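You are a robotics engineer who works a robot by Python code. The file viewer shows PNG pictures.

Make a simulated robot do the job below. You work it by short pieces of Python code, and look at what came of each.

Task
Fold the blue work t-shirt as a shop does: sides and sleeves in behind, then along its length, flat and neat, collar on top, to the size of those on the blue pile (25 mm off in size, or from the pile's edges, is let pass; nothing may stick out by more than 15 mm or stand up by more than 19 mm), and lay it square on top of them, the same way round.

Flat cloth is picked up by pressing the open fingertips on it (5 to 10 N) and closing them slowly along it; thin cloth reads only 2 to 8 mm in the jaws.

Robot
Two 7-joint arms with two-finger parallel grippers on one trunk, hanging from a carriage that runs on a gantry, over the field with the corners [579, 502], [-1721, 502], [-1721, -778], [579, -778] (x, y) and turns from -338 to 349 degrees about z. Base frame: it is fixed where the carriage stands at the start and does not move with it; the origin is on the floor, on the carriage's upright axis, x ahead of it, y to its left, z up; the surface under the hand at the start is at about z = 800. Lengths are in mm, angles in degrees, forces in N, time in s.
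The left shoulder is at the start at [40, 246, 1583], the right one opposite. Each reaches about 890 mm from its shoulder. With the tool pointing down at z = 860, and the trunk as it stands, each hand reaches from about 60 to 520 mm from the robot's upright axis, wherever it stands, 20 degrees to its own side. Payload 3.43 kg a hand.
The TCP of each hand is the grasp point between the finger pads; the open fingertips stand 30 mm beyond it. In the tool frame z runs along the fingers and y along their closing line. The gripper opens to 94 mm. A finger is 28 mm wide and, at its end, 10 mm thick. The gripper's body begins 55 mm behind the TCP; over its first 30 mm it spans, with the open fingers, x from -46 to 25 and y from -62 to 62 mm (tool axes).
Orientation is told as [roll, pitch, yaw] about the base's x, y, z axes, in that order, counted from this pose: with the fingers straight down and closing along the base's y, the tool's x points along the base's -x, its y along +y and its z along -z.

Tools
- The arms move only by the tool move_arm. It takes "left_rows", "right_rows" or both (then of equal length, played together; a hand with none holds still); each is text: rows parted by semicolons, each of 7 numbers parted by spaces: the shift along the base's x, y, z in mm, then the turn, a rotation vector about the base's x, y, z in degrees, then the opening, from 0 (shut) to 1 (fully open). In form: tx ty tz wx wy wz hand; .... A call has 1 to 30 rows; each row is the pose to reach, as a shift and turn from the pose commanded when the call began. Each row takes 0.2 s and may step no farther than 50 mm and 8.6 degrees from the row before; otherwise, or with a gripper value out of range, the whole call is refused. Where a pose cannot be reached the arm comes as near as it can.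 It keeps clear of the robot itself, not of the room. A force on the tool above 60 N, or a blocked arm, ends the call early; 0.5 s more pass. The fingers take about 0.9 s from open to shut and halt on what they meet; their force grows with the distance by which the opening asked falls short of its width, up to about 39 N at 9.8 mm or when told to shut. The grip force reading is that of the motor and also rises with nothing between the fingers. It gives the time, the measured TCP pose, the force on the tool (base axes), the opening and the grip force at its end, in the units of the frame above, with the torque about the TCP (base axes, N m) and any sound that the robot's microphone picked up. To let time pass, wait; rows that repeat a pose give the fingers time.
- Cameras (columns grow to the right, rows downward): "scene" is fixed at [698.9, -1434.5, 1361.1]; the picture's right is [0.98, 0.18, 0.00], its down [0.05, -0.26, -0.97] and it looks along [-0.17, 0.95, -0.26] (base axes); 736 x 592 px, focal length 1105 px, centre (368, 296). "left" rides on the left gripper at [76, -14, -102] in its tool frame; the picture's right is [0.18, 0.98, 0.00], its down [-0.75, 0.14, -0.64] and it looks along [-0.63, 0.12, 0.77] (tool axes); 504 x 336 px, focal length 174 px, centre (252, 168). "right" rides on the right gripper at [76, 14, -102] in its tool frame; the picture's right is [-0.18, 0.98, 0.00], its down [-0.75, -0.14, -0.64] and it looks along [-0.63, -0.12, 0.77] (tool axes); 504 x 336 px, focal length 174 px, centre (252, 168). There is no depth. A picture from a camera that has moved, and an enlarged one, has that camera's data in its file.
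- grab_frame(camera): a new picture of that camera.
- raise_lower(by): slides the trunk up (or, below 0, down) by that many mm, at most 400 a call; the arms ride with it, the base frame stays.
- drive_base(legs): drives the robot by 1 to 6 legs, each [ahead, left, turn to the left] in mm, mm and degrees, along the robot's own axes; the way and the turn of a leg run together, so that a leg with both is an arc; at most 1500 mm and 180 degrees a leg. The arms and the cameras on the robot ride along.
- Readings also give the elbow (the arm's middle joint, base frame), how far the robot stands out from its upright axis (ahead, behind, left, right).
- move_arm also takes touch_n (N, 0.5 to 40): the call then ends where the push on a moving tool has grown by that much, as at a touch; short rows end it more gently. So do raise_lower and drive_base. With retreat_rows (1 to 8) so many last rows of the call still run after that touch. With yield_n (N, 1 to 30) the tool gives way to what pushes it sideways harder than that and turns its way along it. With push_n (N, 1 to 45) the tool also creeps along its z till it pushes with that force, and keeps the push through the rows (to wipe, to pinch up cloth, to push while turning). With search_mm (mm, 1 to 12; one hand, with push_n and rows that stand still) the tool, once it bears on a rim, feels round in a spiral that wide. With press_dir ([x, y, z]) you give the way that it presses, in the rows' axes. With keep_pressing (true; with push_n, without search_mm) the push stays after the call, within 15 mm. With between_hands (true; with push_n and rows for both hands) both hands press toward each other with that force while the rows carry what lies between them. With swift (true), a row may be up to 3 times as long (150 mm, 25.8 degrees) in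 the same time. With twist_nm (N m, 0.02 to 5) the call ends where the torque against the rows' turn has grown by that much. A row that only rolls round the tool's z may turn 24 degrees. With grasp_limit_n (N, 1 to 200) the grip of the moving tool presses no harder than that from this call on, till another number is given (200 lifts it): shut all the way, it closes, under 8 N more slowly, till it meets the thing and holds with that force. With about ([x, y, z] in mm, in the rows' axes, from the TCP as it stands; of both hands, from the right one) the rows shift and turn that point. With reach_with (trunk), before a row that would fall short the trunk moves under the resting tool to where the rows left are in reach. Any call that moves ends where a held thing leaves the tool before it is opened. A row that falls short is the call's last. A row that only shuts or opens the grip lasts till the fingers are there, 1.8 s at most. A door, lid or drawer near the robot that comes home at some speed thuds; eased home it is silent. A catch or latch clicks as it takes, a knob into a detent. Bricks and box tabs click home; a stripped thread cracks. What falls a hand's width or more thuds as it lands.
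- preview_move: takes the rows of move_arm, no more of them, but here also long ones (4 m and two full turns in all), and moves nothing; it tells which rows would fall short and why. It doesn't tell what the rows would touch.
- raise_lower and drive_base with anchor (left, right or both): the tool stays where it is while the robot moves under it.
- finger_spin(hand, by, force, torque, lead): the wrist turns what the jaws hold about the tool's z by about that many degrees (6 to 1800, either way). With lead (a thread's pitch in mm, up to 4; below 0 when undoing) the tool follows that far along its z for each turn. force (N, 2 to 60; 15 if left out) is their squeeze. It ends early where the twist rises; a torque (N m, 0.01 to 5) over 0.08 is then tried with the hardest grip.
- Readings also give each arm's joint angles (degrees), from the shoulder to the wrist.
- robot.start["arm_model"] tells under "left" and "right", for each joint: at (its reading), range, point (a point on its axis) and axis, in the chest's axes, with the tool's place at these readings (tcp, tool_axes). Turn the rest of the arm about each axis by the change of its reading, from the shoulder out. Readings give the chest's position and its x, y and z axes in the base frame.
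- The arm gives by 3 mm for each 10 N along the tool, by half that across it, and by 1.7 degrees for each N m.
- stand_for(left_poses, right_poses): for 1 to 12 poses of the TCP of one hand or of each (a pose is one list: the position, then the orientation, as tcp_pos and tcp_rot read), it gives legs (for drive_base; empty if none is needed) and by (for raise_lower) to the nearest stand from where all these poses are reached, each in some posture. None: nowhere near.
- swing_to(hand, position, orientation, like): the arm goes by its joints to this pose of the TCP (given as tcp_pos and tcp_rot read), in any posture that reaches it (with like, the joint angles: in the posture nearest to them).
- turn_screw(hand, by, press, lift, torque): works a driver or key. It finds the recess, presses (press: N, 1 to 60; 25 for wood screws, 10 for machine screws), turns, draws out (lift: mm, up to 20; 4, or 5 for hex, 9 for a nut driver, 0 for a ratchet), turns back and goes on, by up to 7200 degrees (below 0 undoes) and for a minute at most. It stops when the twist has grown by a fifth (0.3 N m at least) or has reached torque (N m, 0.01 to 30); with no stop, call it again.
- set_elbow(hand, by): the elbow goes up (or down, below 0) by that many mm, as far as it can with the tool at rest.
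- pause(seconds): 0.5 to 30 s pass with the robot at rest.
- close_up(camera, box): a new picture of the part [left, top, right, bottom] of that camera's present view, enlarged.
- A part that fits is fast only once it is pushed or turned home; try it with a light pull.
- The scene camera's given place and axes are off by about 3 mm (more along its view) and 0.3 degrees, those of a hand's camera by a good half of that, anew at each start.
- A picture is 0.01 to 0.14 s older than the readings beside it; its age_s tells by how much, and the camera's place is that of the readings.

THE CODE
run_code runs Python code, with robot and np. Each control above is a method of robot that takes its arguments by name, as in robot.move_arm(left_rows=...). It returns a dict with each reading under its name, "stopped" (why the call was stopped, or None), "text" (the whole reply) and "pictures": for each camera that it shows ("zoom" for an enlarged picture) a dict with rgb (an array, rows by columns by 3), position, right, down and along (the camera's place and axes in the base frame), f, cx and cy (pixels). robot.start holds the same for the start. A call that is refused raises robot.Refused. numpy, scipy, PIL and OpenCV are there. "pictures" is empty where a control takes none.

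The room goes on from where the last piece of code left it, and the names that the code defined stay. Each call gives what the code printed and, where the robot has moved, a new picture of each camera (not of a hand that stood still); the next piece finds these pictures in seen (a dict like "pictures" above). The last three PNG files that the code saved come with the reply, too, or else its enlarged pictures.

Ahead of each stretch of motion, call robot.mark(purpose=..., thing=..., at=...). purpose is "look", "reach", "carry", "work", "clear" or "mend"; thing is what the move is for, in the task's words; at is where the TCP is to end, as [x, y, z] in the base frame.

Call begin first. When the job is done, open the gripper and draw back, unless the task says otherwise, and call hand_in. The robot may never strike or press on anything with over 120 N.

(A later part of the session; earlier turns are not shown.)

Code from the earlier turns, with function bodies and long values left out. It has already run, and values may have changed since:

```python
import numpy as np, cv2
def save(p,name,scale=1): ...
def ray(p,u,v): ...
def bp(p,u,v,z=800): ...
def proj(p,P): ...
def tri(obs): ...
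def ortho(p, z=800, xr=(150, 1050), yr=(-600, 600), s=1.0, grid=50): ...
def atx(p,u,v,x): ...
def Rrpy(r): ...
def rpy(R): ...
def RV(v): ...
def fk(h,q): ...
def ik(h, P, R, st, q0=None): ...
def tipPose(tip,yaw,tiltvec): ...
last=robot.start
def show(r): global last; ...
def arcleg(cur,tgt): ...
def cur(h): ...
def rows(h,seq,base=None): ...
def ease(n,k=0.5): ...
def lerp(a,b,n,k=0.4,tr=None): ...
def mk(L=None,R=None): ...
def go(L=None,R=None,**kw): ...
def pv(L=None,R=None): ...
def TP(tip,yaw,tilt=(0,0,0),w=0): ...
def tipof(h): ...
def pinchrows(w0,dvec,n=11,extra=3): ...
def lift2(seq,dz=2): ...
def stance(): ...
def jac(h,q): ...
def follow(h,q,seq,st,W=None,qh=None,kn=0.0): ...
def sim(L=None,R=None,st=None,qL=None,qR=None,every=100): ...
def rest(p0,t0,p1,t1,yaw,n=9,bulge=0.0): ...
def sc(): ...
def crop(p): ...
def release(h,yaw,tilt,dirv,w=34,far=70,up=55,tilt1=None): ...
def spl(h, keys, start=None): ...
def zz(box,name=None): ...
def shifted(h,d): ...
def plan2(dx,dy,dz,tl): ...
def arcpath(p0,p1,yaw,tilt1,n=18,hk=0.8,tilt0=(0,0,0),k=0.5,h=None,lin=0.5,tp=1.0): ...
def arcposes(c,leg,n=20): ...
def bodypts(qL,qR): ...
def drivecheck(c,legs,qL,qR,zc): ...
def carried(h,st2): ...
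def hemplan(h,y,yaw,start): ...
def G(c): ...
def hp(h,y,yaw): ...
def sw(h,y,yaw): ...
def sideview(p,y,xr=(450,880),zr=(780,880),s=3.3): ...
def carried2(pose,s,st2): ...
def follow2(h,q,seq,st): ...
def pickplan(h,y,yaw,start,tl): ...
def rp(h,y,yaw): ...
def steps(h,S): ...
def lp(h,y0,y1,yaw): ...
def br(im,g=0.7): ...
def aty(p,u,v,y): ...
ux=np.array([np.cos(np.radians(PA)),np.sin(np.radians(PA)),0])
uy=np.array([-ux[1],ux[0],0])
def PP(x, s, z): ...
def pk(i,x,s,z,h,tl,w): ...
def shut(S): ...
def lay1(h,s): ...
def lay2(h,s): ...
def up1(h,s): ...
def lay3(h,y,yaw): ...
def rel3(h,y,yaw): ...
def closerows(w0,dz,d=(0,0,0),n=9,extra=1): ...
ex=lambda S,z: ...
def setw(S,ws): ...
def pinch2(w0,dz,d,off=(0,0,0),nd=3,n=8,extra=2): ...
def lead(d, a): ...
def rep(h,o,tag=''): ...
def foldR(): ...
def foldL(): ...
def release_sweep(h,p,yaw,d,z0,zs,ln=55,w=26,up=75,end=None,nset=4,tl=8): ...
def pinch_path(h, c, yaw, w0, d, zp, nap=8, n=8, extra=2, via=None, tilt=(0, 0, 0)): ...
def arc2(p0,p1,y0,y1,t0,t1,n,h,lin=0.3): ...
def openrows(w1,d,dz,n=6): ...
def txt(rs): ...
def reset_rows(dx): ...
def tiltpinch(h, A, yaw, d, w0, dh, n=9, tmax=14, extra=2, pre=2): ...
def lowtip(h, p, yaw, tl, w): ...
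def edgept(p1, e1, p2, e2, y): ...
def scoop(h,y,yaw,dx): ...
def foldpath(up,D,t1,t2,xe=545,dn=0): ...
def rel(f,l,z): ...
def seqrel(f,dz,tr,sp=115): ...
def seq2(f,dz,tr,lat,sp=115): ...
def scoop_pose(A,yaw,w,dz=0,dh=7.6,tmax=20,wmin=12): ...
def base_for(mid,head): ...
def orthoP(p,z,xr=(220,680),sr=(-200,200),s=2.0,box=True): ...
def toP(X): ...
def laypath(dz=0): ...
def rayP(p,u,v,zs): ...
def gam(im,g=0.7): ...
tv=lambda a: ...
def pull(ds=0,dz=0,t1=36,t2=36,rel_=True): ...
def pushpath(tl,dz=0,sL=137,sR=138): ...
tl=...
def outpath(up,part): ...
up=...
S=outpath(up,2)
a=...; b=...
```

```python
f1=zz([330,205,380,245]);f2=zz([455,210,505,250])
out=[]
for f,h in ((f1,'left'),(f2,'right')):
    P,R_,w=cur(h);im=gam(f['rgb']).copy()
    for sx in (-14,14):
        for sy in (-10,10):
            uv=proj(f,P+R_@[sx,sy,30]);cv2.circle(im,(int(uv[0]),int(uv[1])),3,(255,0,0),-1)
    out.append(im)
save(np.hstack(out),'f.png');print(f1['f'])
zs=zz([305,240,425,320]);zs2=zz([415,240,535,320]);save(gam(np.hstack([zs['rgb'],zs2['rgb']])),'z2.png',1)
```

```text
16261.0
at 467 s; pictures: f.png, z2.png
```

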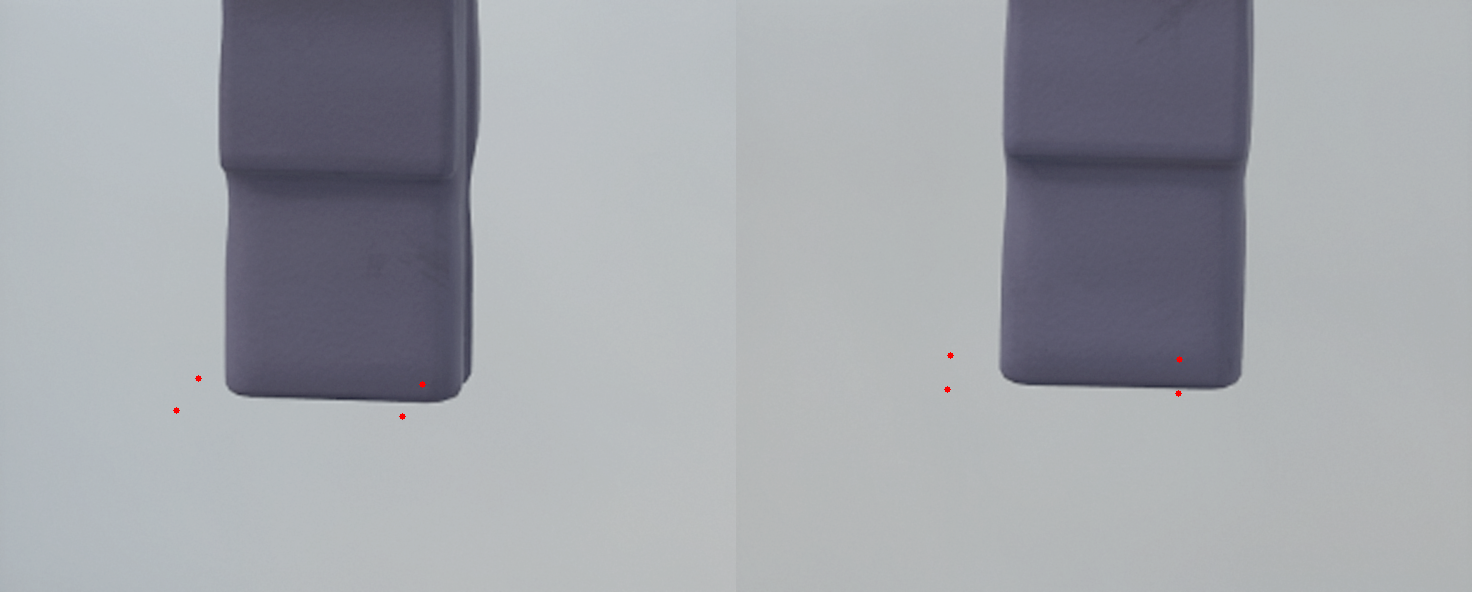

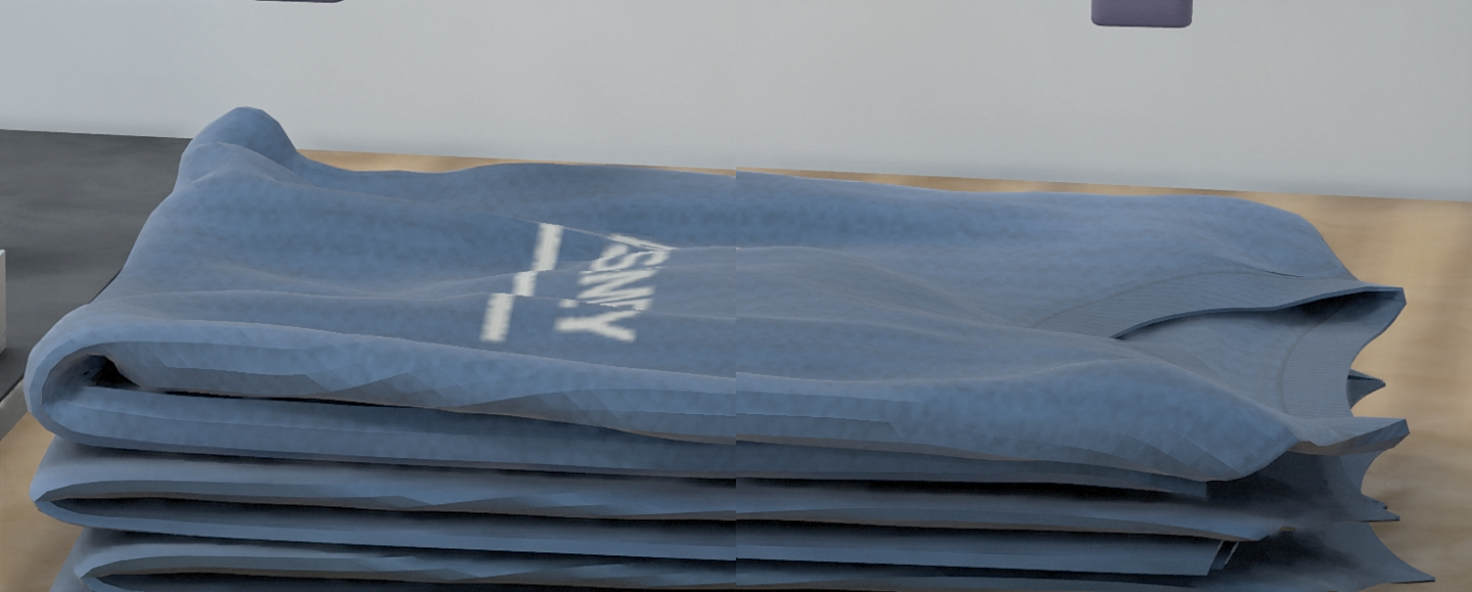

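```python
def cs(p):
    q=dict(p);k=p['f']/1105.;q['cx']=p['cx']+3.8*k;q['cy']=p['cy']-0.5*k;return q
def zc(box): return cs(zz(box))
Z1,Z2=cs(zs),cs(zs2)
for nm,obs in (('far collar tip',[(Z2,668,291),(b,293/2.2,87/2.2)]),('T far tip',[(Z2,649,381),(b,254/2.2,98/2.2)]),('near shoulder',[(Z2,561,440),(b,1103/2.2,60/2.2)]),
               ('underline end',[(Z1,492,341),(a,367/2.2,510/2.2)]),('Y arm',[(Z1,632,340),(a,372/2.2,604/2.2)]),('Y arm R',[(Z1,632,340),(b,745/2.2,633/2.2)])):
    X,e=tri(obs);print(nm,toP(X),e)
def ats(p,u,v,s):
    o,d=ray(p,u,v);t=(s-(o-[400,448,0])@uy)/(d@uy);return toP(o+t*d)
print('far nose peak',[ats(Z1,248,107,s) for s in (130,140)])
print('2nd pucker',[ats(Z1,225,142,s) for s in (95,110)])
print('far edge top',[ats(Z1,u,v,120) for u,v in ((400,172),(530,163),(730,172))],[ats(Z2,u,v,115) for u,v in ((200,188),(480,196))])
print('ridge',[ats(Z1,u,v,45) for u,v in ((300,182),(450,212),(550,224))])
print('near nose top',[ats(Z1,110,308,s) for s in (-110,-120)])
print('near edge top',[ats(Z1,u,v,-122) for u,v in ((200,322),(450,345),(700,372))],[ats(Z2,u,v,-122) for u,v in ((150,380),(370,355))])
print('T near edge top',[ats(Z1,u,v,-139) for u,v in ((100,482),(450,497))],'T nose',ats(Z1,32,499,-141),'T bottom',ats(Z1,450,556,-141))
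print('hem half lower edge',[[ats(Z1,u,v,s) for s in (-115,-130)] for u,v in ((130,450),(450,466))],[ats(Z2,468,493,s) for s in (-110,-125)])
```

```text
far collar tip [623.7  62.7 869.5] [array([-1.1,  0.1]), array([-0.2, -0.8])]
T far tip [621.7  77.3 838. ] [array([6.3, 0.3]), array([0.7, 3.6])]
near shoulder [ 592.  -130.8  875.9] [array([2.1, 0.4]), array([-0.6,  1.4])]
underline end [386.2 -68.5 882.1] [array([ 4.9, -2.7]), array([-0.4, -2.2])]
Y arm [425.7 -72.7 884.8] [array([ 4.3, -3.1]), array([-0.2, -1.9])]
Y arm R [425.  -76.3 884.5] [array([0.9, 0.9]), array([-0. ,  0.3])]
far nose peak [array([289.3, 130. , 901.8]), array([287.9, 140. , 899.6])]
2nd pucker [array([287. ,  95. , 898.7]), array([284.9, 110. , 895.2])]
far edge top [array([337.6, 120. , 884.8]), array([377.7, 120. , 888.7]), array([439.1, 120. , 887.4])] [array([483.5, 115. , 884.8]), array([568.1, 115. , 884.5])]
ridge [array([316.3,  45. , 898.6]), array([361. ,  45. , 890.7]), array([390.8,  45. , 887.8])]
near nose top [array([ 283.5, -110. ,  898.5]), array([ 285. , -120. ,  901.1])]
near edge top [array([ 310.1, -122. ,  898.3]), array([ 378.7, -122. ,  893.8]), array([ 446.9, -122. ,  888.2])] [array([ 480.7, -122. ,  887. ]), array([ 539.8, -122. ,  895.7])]
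T near edge top [array([ 284.7, -139. ,  856.8]), array([ 380.6, -139. ,  855.6])] T nose [ 266.2 -141.   852. ] T bottom [ 380.8 -141.   839.5]
hem half lower edge [[array([ 289.4, -115. ,  859.4]), array([ 291.7, -130. ,  863.6])], [array([ 378. , -115. ,  857.6]), array([ 379.6, -130. ,  861.8])]] [array([ 567.1, -110. ,  854.5]), array([ 567.1, -125. ,  858.7])]
at 467 s; pictures: none, as the robot has not moved
```

```python
S={}
for h,px,dx,s0,ds,yaw in (('left',324,-5,90,26,4),('right',528,2,70,34,184)):
    S[h]=shut(spl(h,[(5,PP(px,s0,896),yaw,(0,0,0),0),(9,PP(px,s0,870),yaw,(0,0,0),0),(10,PP(px,s0+1,869),yaw,(0,0,0),0),(17,PP(px+dx,s0+ds,869),yaw,(0,0,0),0)]))
    print(steps(h,S[h]));rep(h,follow2(h,last[h+'_joint angles'],S[h],stance()))
if 'every row' in pv(S['left'],S['right']):
    robot.mark(purpose='work',thing='folded blue work t-shirt: smooth the top layer to the far edge',at=S['right'][-1][0].round().tolist())
    go(S['left'],S['right'])
    print(toP(tipof('left')),toP(tipof('right')))
    pl,pr=G('left'),G('right')
    save(np.hstack([orthoP(pl,872,sr=(-190,190),s=1.9),orthoP(pr,872,sr=(-190,190),s=1.9)]),'o.png')
    zs=zz([305,240,425,320]);zs2=zz([415,240,535,320]);save(gam(np.hstack([zs['rgb'],zs2['rgb']])),'z2.png',1)
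    print(toP(pl['position']),toP(pr['position']))
```

```text
(np.float64(16.3), np.float64(0.1))
    left err 0.0 marg [ 67.  34.  85.  56.  47.  43. 166.] elbow max x 76 max y 379 min x 46 min z 1282 wrist max x 318 end q [ 10.  11. -60.  66. -29. -59.  -6.]
(np.float64(14.2), np.float64(0.1))
    right err 0.0 marg [ 49.  45. 108.  45.  50.  48. 145.] elbow max x 750 max y 342 min x 718 min z 1291 wrist max x 603 end q [ -6.  22. -37.  79. -26. -58. -27.]
every row is in reach
t 470.8 stopped None base [366.2, 284.2, 94.0] chest [368.4, 283.3, 1613.9]
  left [310.5, 557.3, 899.2] [0.1, -0.2, 3.8] F [1.3, -2.4, 4.0] w 0.0 g 14.5 q [10.4, 11.4, -59.8, 66.7, -28.9, -58.5, -5.8] el [74.0, 378.0, 1285.0]
  right [522.9, 560.5, 899.4] [0.0, -0.2, -176.4] F [0.2, -0.7, 3.5] w 0.0 g 18.7 q [-5.7, 21.7, -36.8, 78.9, -26.5, -58.0, -26.3] el [719.0, 342.0, 1291.0]
[318.6 115.3 869.2] [530.  103.7 869.4]
[ 241.3  102.  1001.7] [ 606.    88.8 1000.8]
at 472 s; pictures: scene, right, left, o.png, z2.png
```

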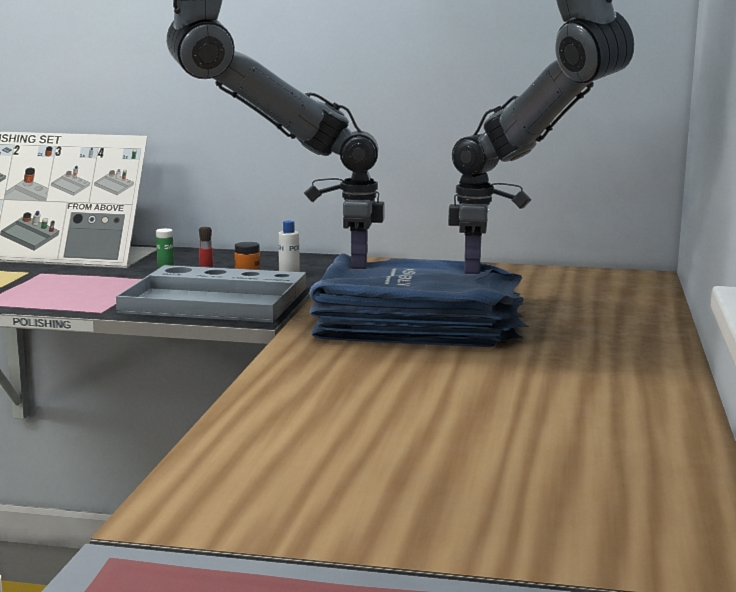

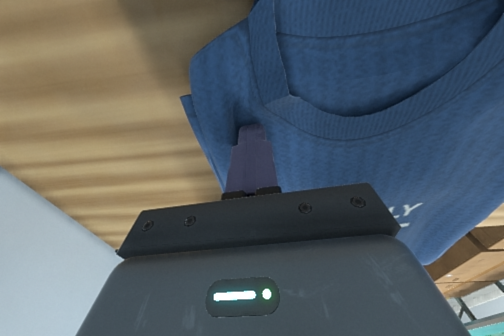

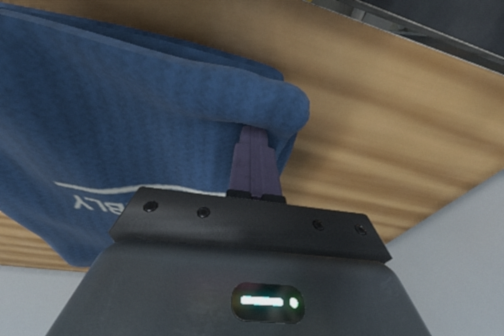

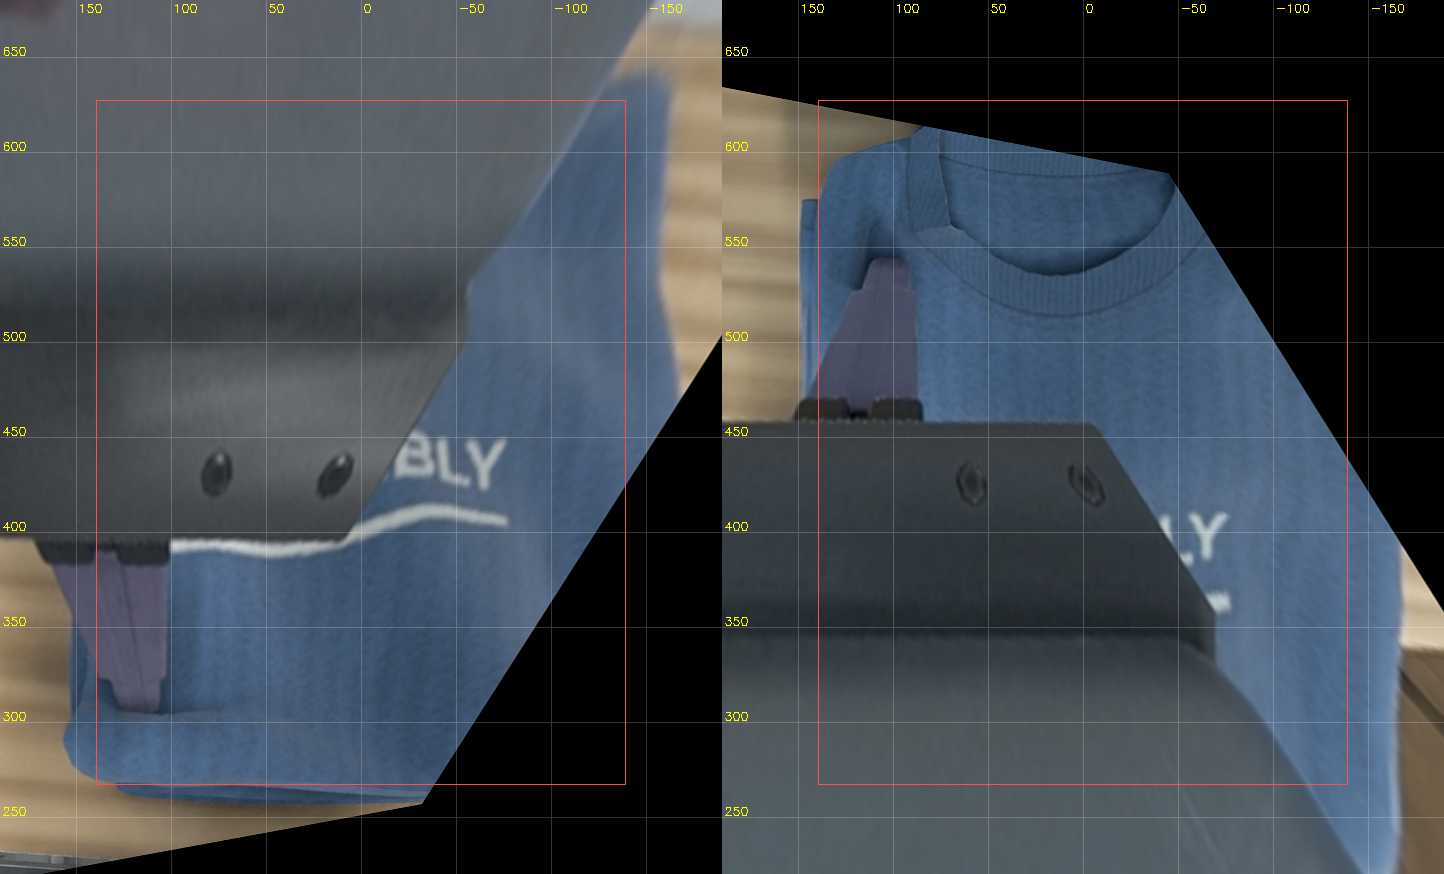

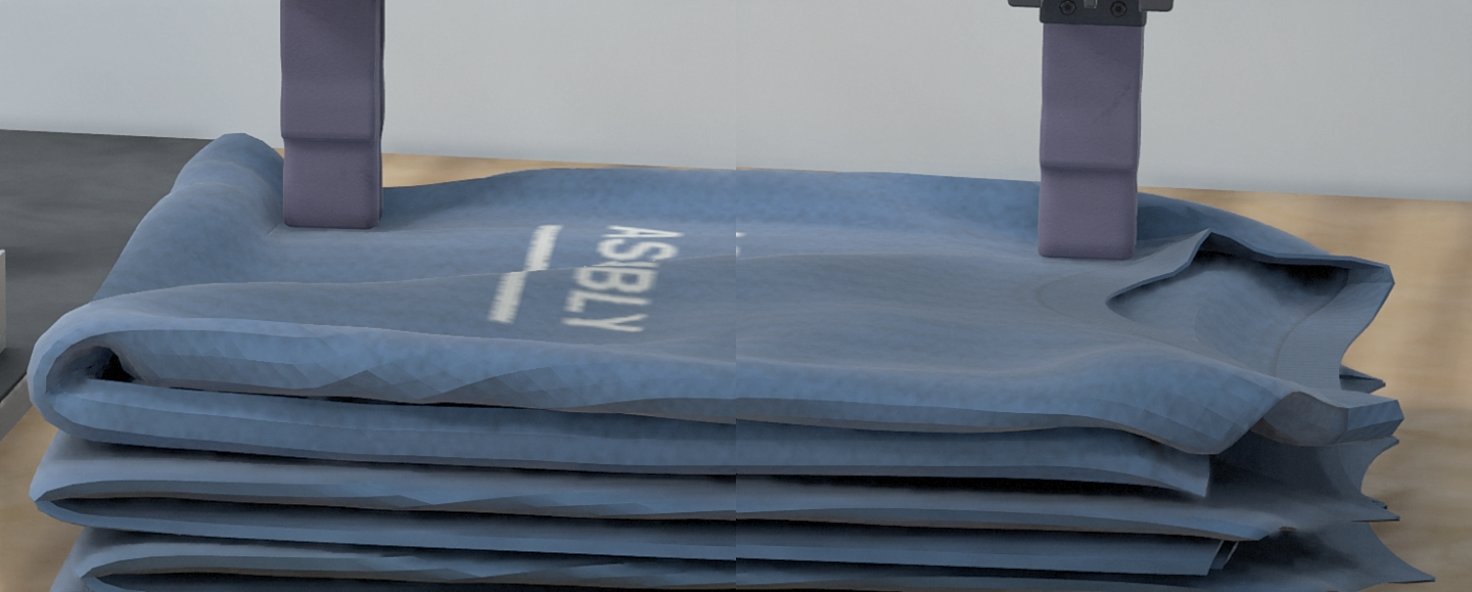

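```python
L=shut(spl('left',[(4,PP(316,116,903),4,(0,0,0),0),(7,PP(284,122,906),4,(0,0,0),0),(12,PP(282,122,869),4,(0,0,0),0),(15,PP(282,122,861),4,(0,0,0),0),(17,PP(282,122,861),4,(0,0,0),0)]))
R=shut(spl('right',[(4,PP(530,103,900),184,(0,0,0),0),(15,PP(535,0,960),184,(0,0,0),0),(17,PP(535,0,960),184,(0,0,0),0)]))
rep('right',follow2('right',last['right_joint angles'],R,stance()))
if 'every row' in pv(L,R):
    robot.mark(purpose='work',thing='folded blue work t-shirt: press the far corner of the fold flat',at=L[-1][0].round().tolist())
    go(L,R)
    print(toP(tipof('left')),toP(tipof('right')),last['stands out'])
    pl,pr=G('left'),G('right')
    save(np.hstack([orthoP(pl,872,sr=(-190,190),s=1.9),orthoP(pr,878,sr=(-190,190),s=1.9)]),'o.png')
    zs=zz([305,240,425,320]);zs2=zz([415,240,535,320]);save(gam(np.hstack([zs['rgb'],zs2['rgb']])),'z2.png',1)
    print(toP(pl['position']),toP(pr['position']))
```

```text
right err 0.0 marg [ 42.  45. 111.  35.  51.  47. 146.] elbow max x 787 max y 339 min x 722 min z 1292 wrist max x 605 end q [-24.  33. -35. 109. -27. -68. -18.]
every row is in reach
t 475.3 stopped None base [366.2, 284.2, 94.0] chest [368.1, 283.5, 1614.0]
  left [273.8, 563.4, 896.0] [0.2, -0.2, 4.2] F [-2.3, -3.3, 20.4] w 0.0 g 14.2 q [9.7, 15.0, -57.3, 68.2, -30.4, -56.6, -6.8] el [53.0, 373.0, 1288.0]
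  right [534.8, 457.9, 989.9] [-0.1, -0.2, -175.9] F [1.8, -0.7, 1.0] w 0.0 g 18.5 q [-23.5, 33.3, -35.5, 108.6, -27.5, -67.3, -17.9] el [788.0, 261.0, 1335.0]
[282.5 124.  866. ] [5.347e+02 5.000e-01 9.599e+02] [330.0, 130.0, 390.0, 500.0]
[205.  109.6 998.3] [ 611.   -13.8 1091.2]
at 475 s; pictures: scene, right, left, o.png, z2.png
```

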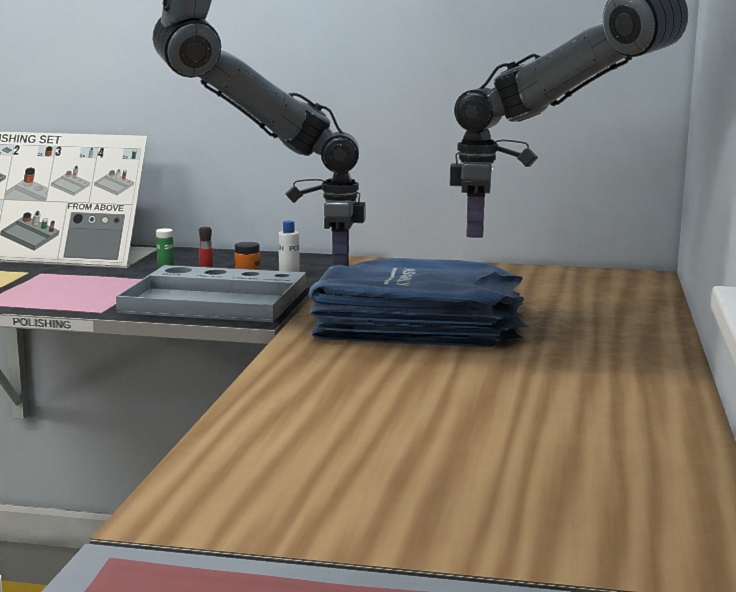

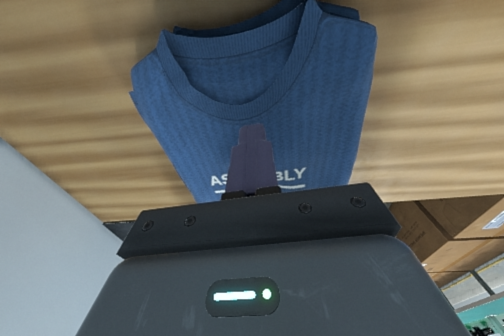

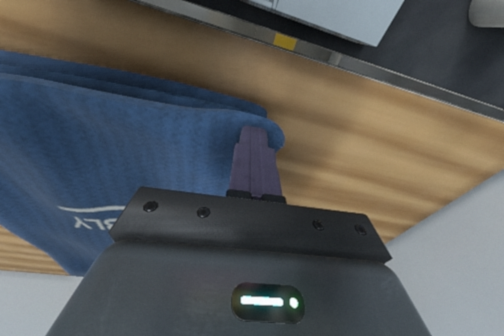

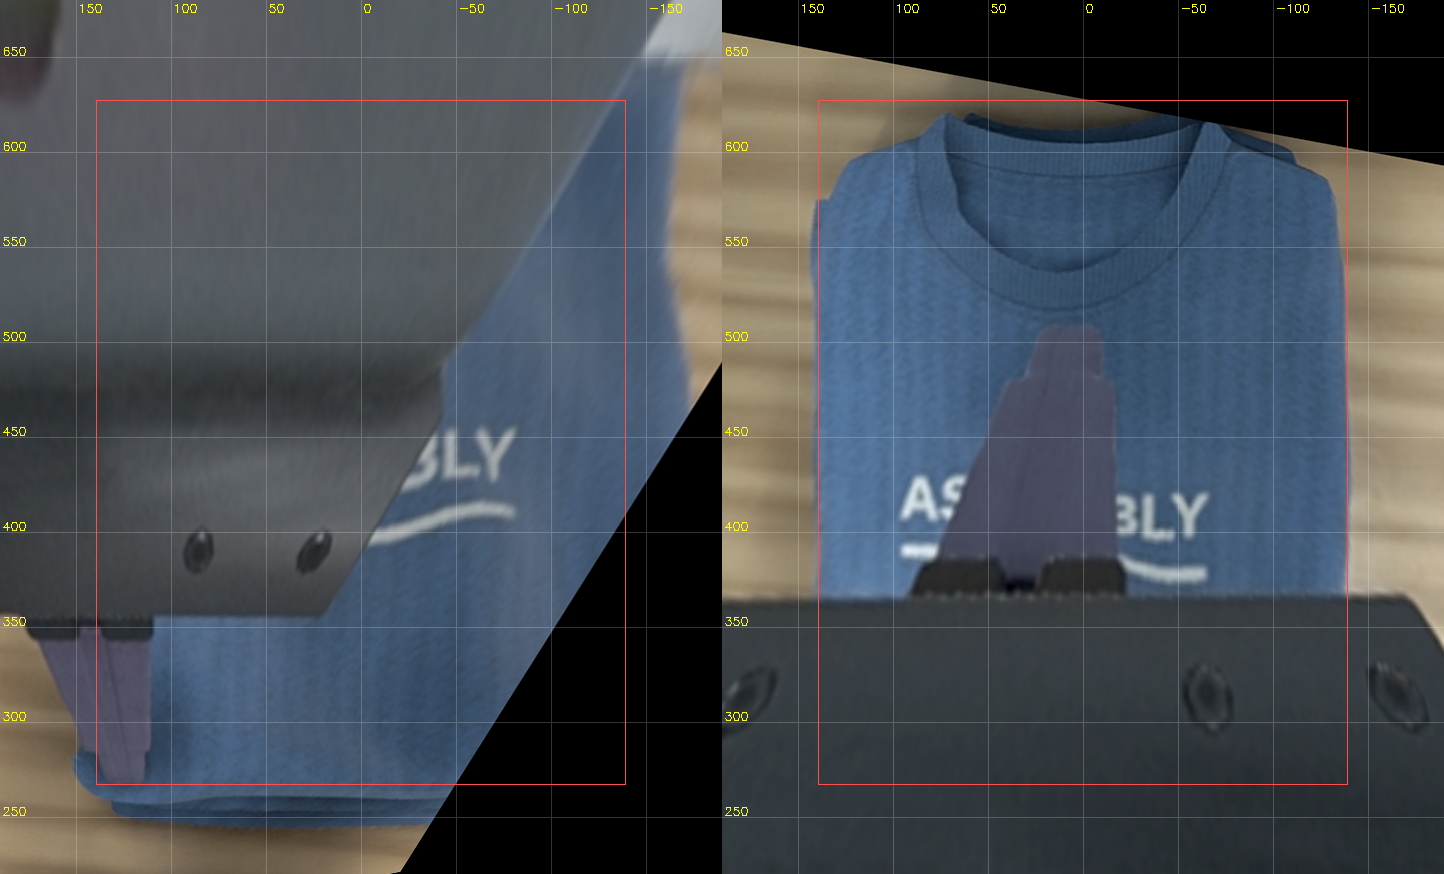

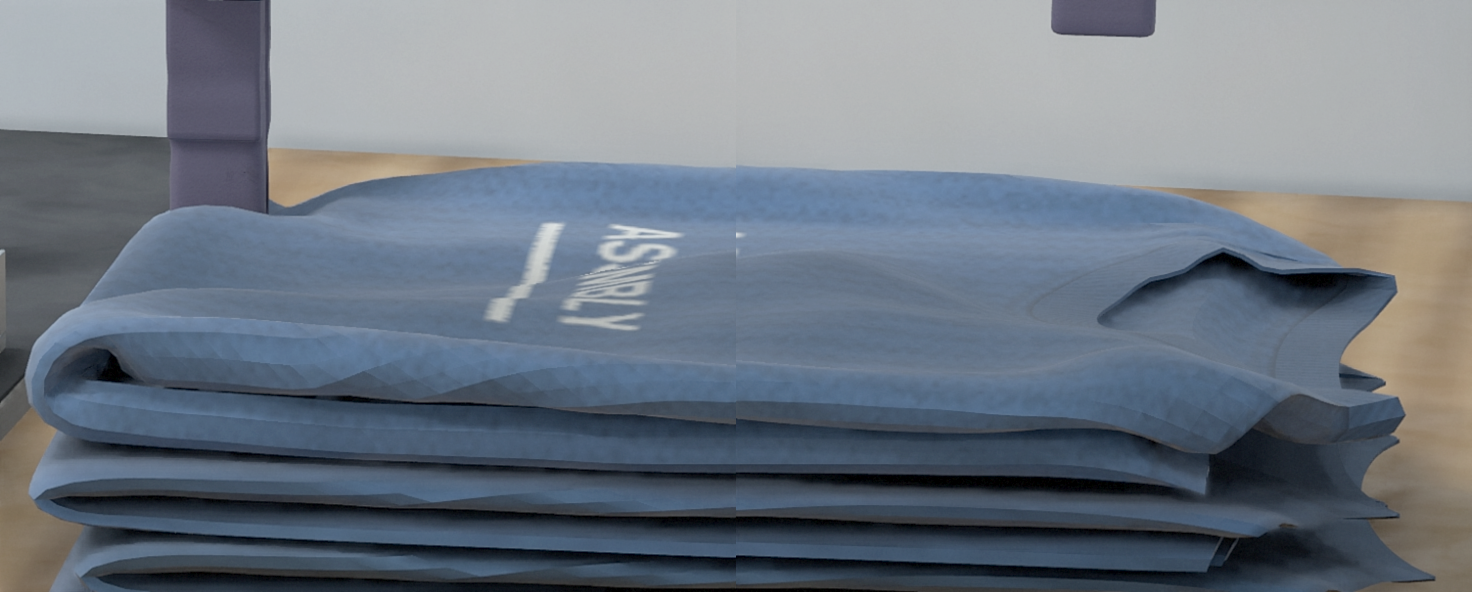

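```python
L=shut(spl('left',[(4,PP(283,122,905),4,(0,0,0),0),(12,PP(300,-10,950),4,(0,0,0),0)]))
rep('left',follow2('left',last['left_joint angles'],L,stance()))
if 'every row' in pv(L,None):
    robot.mark(purpose='reach',thing='folded blue work t-shirt: near corner of the fold',at=L[-1][0].round().tolist())
    go(L,None)
    pl,pr=G('left'),G('right')
    save(np.hstack([orthoP(pl,872,sr=(-190,190),s=1.9),orthoP(pr,872,sr=(-190,190),s=1.9)]),'o.png')
    zs=zz([305,240,425,320]);zs2=zz([415,240,535,320]);save(gam(np.hstack([zs['rgb'],zs2['rgb']])),'z2.png',1)
    print(toP(pl['position']),toP(pr['position']),toP(tipof('left')))
```

```text
left err 0.0 marg [ 63.  39.  83.  45.  44.  42. 166.] elbow max x 48 max y 369 min x -1 min z 1287 wrist max x 301 end q [ -3.  26. -64.  99. -30. -73.   5.]
every row is in reach
t 478.2 stopped None base [366.2, 284.2, 94.0] chest [368.4, 283.6, 1613.9]
  left [300.0, 430.0, 975.1] [0.0, 0.2, 3.9] F [-1.5, 0.5, 0.3] w 0.0 g 14.5 q [-2.3, 25.7, -64.9, 98.5, -28.3, -72.2, 4.1] el [-1.0, 296.0, 1296.0]
  right [535.1, 458.4, 989.8] [-0.1, -0.1, -175.9] F [0.9, -0.5, 0.6] w 0.0 g 18.2 q [-23.5, 33.3, -35.5, 108.6, -27.6, -67.3, -17.9] el [788.0, 261.0, 1335.0]
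[ 222.9  -24.5 1078.1] [ 611.4  -13.3 1091.2] [299.1 -11.  945.1]
at 478 s; pictures: scene, left, o.png, z2.png
```

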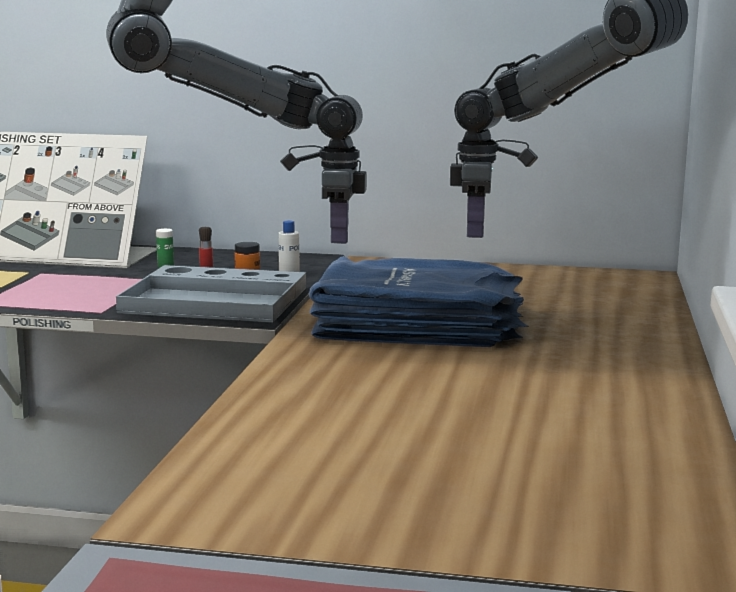

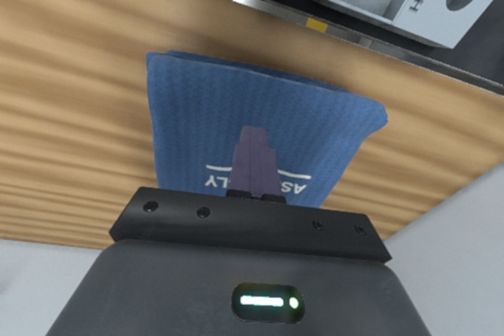

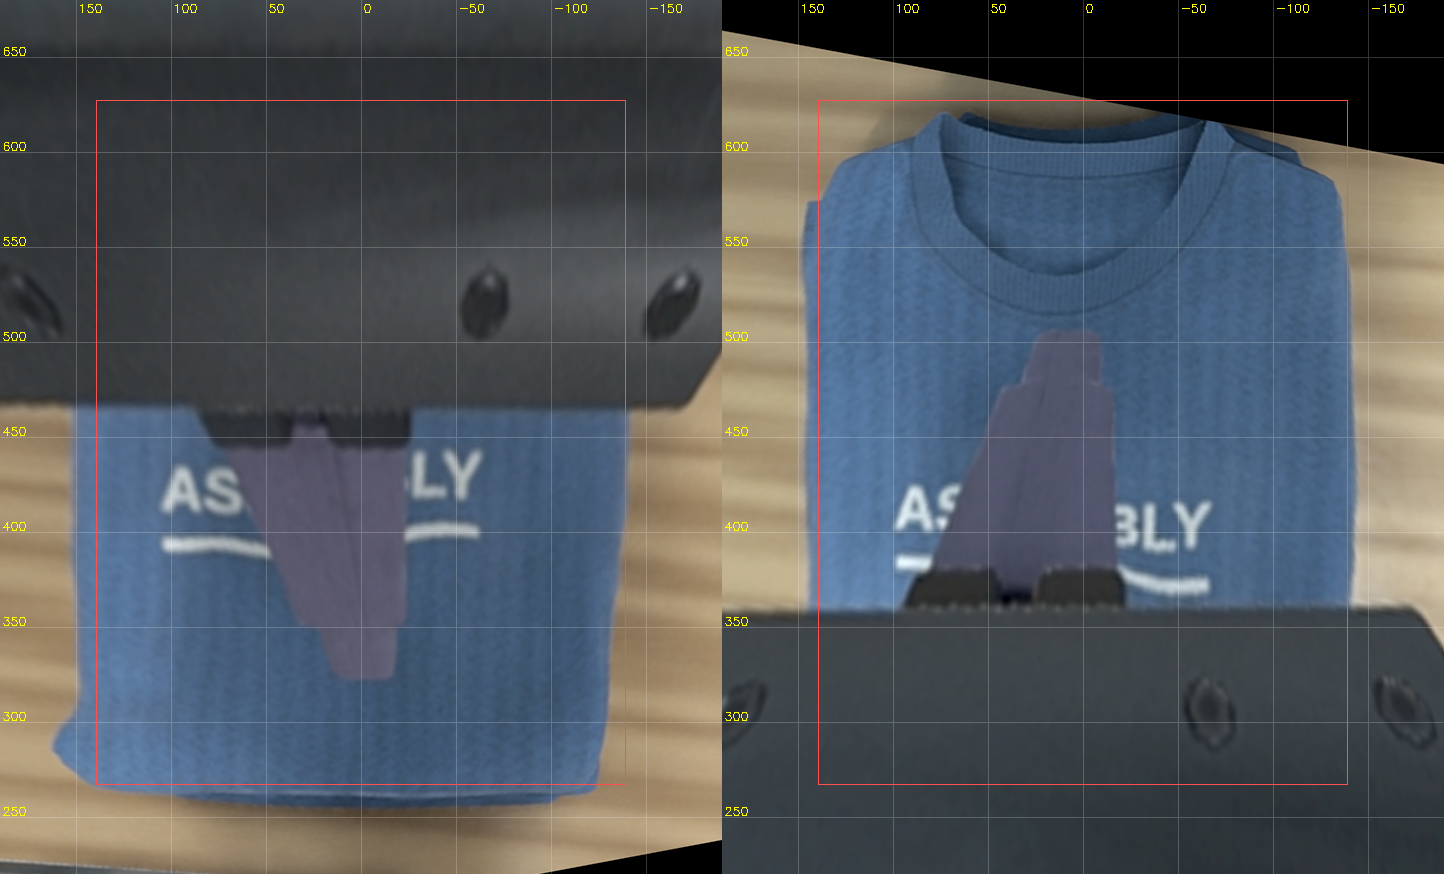

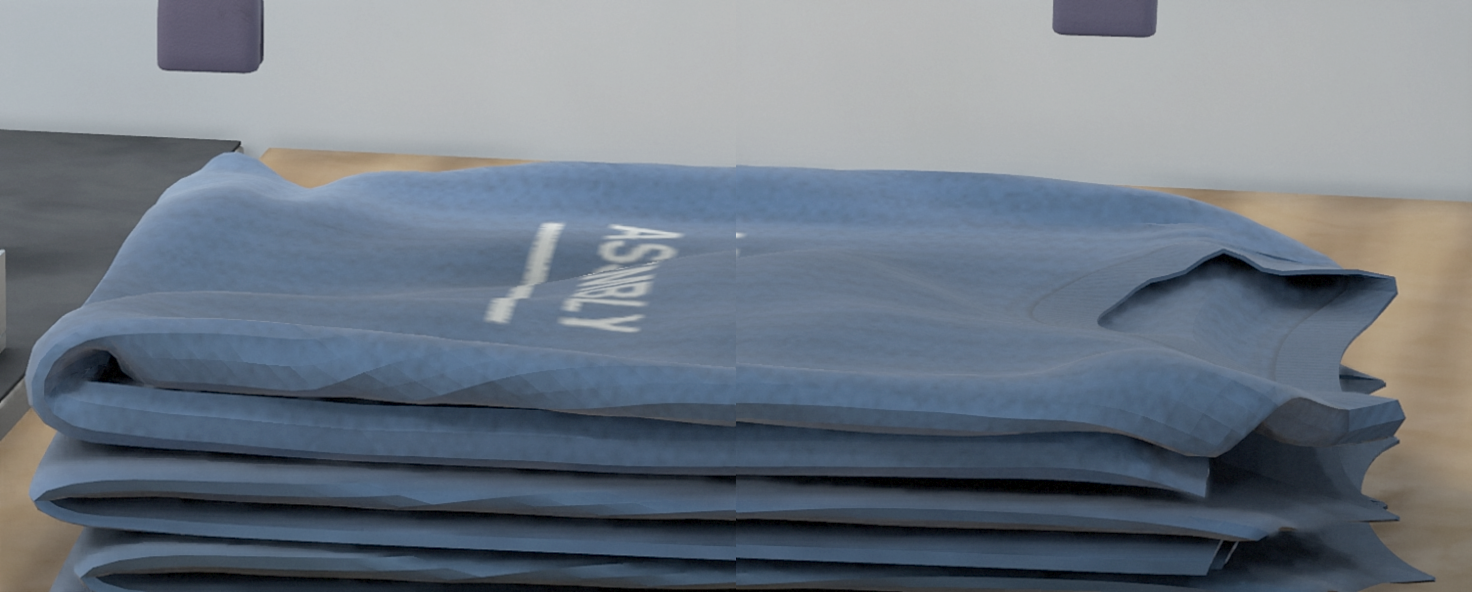

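```python
b=robot.close_up(camera='right',box=[110,20,230,140])['pictures']['zoom']
b2=robot.close_up(camera='right',box=[270,0,400,120])['pictures']['zoom']
save(np.hstack([orthoP(b,868,xr=(480,640),sr=(40,180),s=5,box=False),orthoP(b2,872,xr=(480,640),sr=(-170,-30),s=5,box=False)]),'o.png')
save(gam(b['rgb']),'b.png',2)
zs3=zz([465,250,535,306]);save(gam(zs3['rgb']),'z3.png',1.4)
```

```text
at 478 s; pictures: o.png, b.png, z3.png
```

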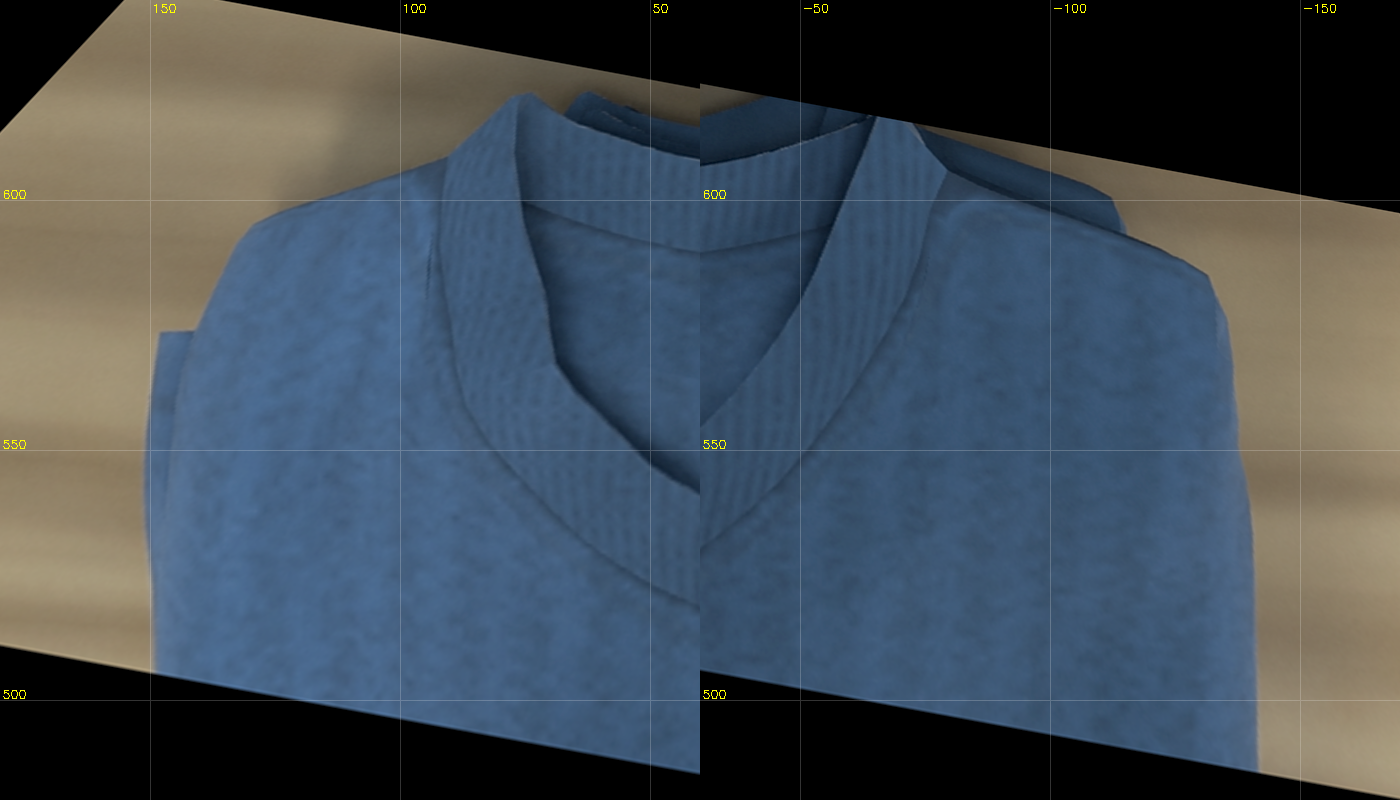

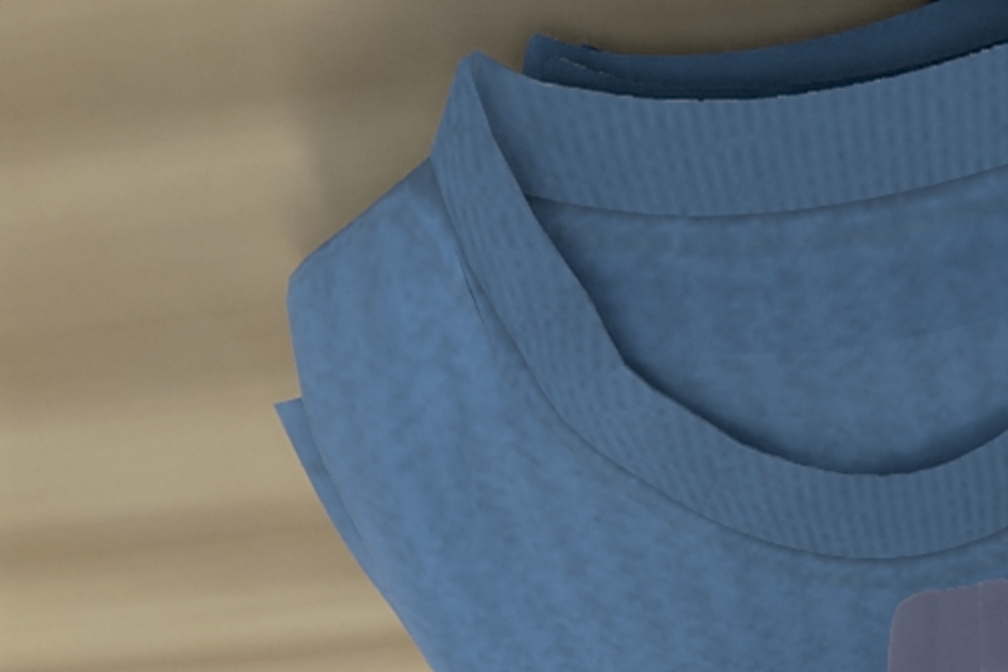

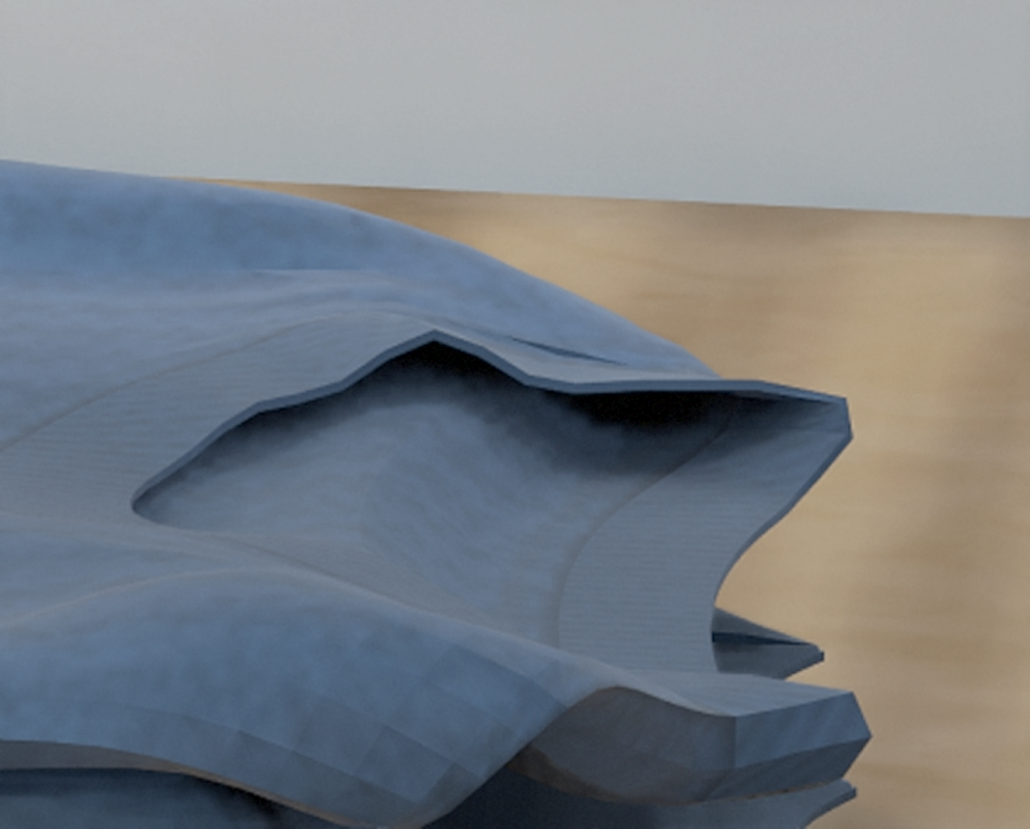

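```python
def scoopP(px,s,z,yaw,w,sgn,dz=0,dh=3.5,tmax=14,wmin=6):
    # inner (pinning) pad edge at (px,s,z); the outer finger stands on the sgn side
    we=max(w,wmin);th=min(np.degrees(np.arcsin(dh/(we+10))),tmax);t=np.radians(th)
    c=PP(px,s+sgn*np.cos(t)*we/2,z-np.sin(t)*we/2+dz)
    return (c,yaw,tuple(-sgn*th*ux),w)
R=spl('right',[(7,*scoopP(591,108,862,184,40,1,45)),(10,*scoopP(591,108,862,184,40,1,14)),(13,*scoopP(591,108,862,184,40,1,1)),(14,*scoopP(591,108,862,184,40,1,0))])
R=setw(R,[40]*14)
ext=R+spl('right',[(5,PP(591,126,870),184,tv(28),0),(9,PP(591,160,885),184,tv(25),0)],start=R[-1]);pv(None,ext)
rep('right',follow2('right',last['right_joint angles'],R,stance()));print(steps('right',R))
if 'every row' in pv(None,R):
    robot.mark(purpose='reach',thing='folded blue work t-shirt: far shoulder corner',at=R[-1][0].round().tolist())
    go(None,R);Rcmd=R[-1]
    print(toP(tipof('right')),last['stands out'])
    b=robot.close_up(camera='right',box=[150,40,350,200])['pictures']['zoom'];save(gam(b['rgb']),'b.png',2)
    zs3=zz([465,240,545,306]);save(gam(zs3['rgb']),'z3.png',1.2)
```

```text
every row is in reach
    right err 0.0 marg [ 44.  44. 119.  39.  36.  48. 143.] elbow max x 770 max y 363 min x 720 min z 1292 wrist max x 647 end q [ -3.  21. -27.  71. -37. -56. -29.]
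(np.float64(33.3), np.float64(0.6))
every row is in reach
t 481.1 stopped None base [366.2, 284.2, 94.0] chest [368.5, 283.5, 1612.9]
  left [300.4, 429.9, 974.8] [-0.1, 0.2, 3.9] F [-0.3, 0.6, 0.5] w 0.0 g 14.8 q [-2.5, 25.6, -64.6, 98.6, -28.6, -72.3, 4.0] el [-1.0, 295.1, 1295.0]
  right [581.8, 591.2, 891.7] [4.0, 0.0, -175.7] F [-1.7, -2.2, 4.2] w 40.0 g 0.4 q [-2.9, 21.3, -26.4, 71.3, -37.6, -56.8, -29.5] el [720.0, 362.0, 1291.0]
[590.9 128.1 861.8] [360.0, 90.0, 440.0, 430.0]
at 481 s; pictures: scene, right, b.png, z3.png
```

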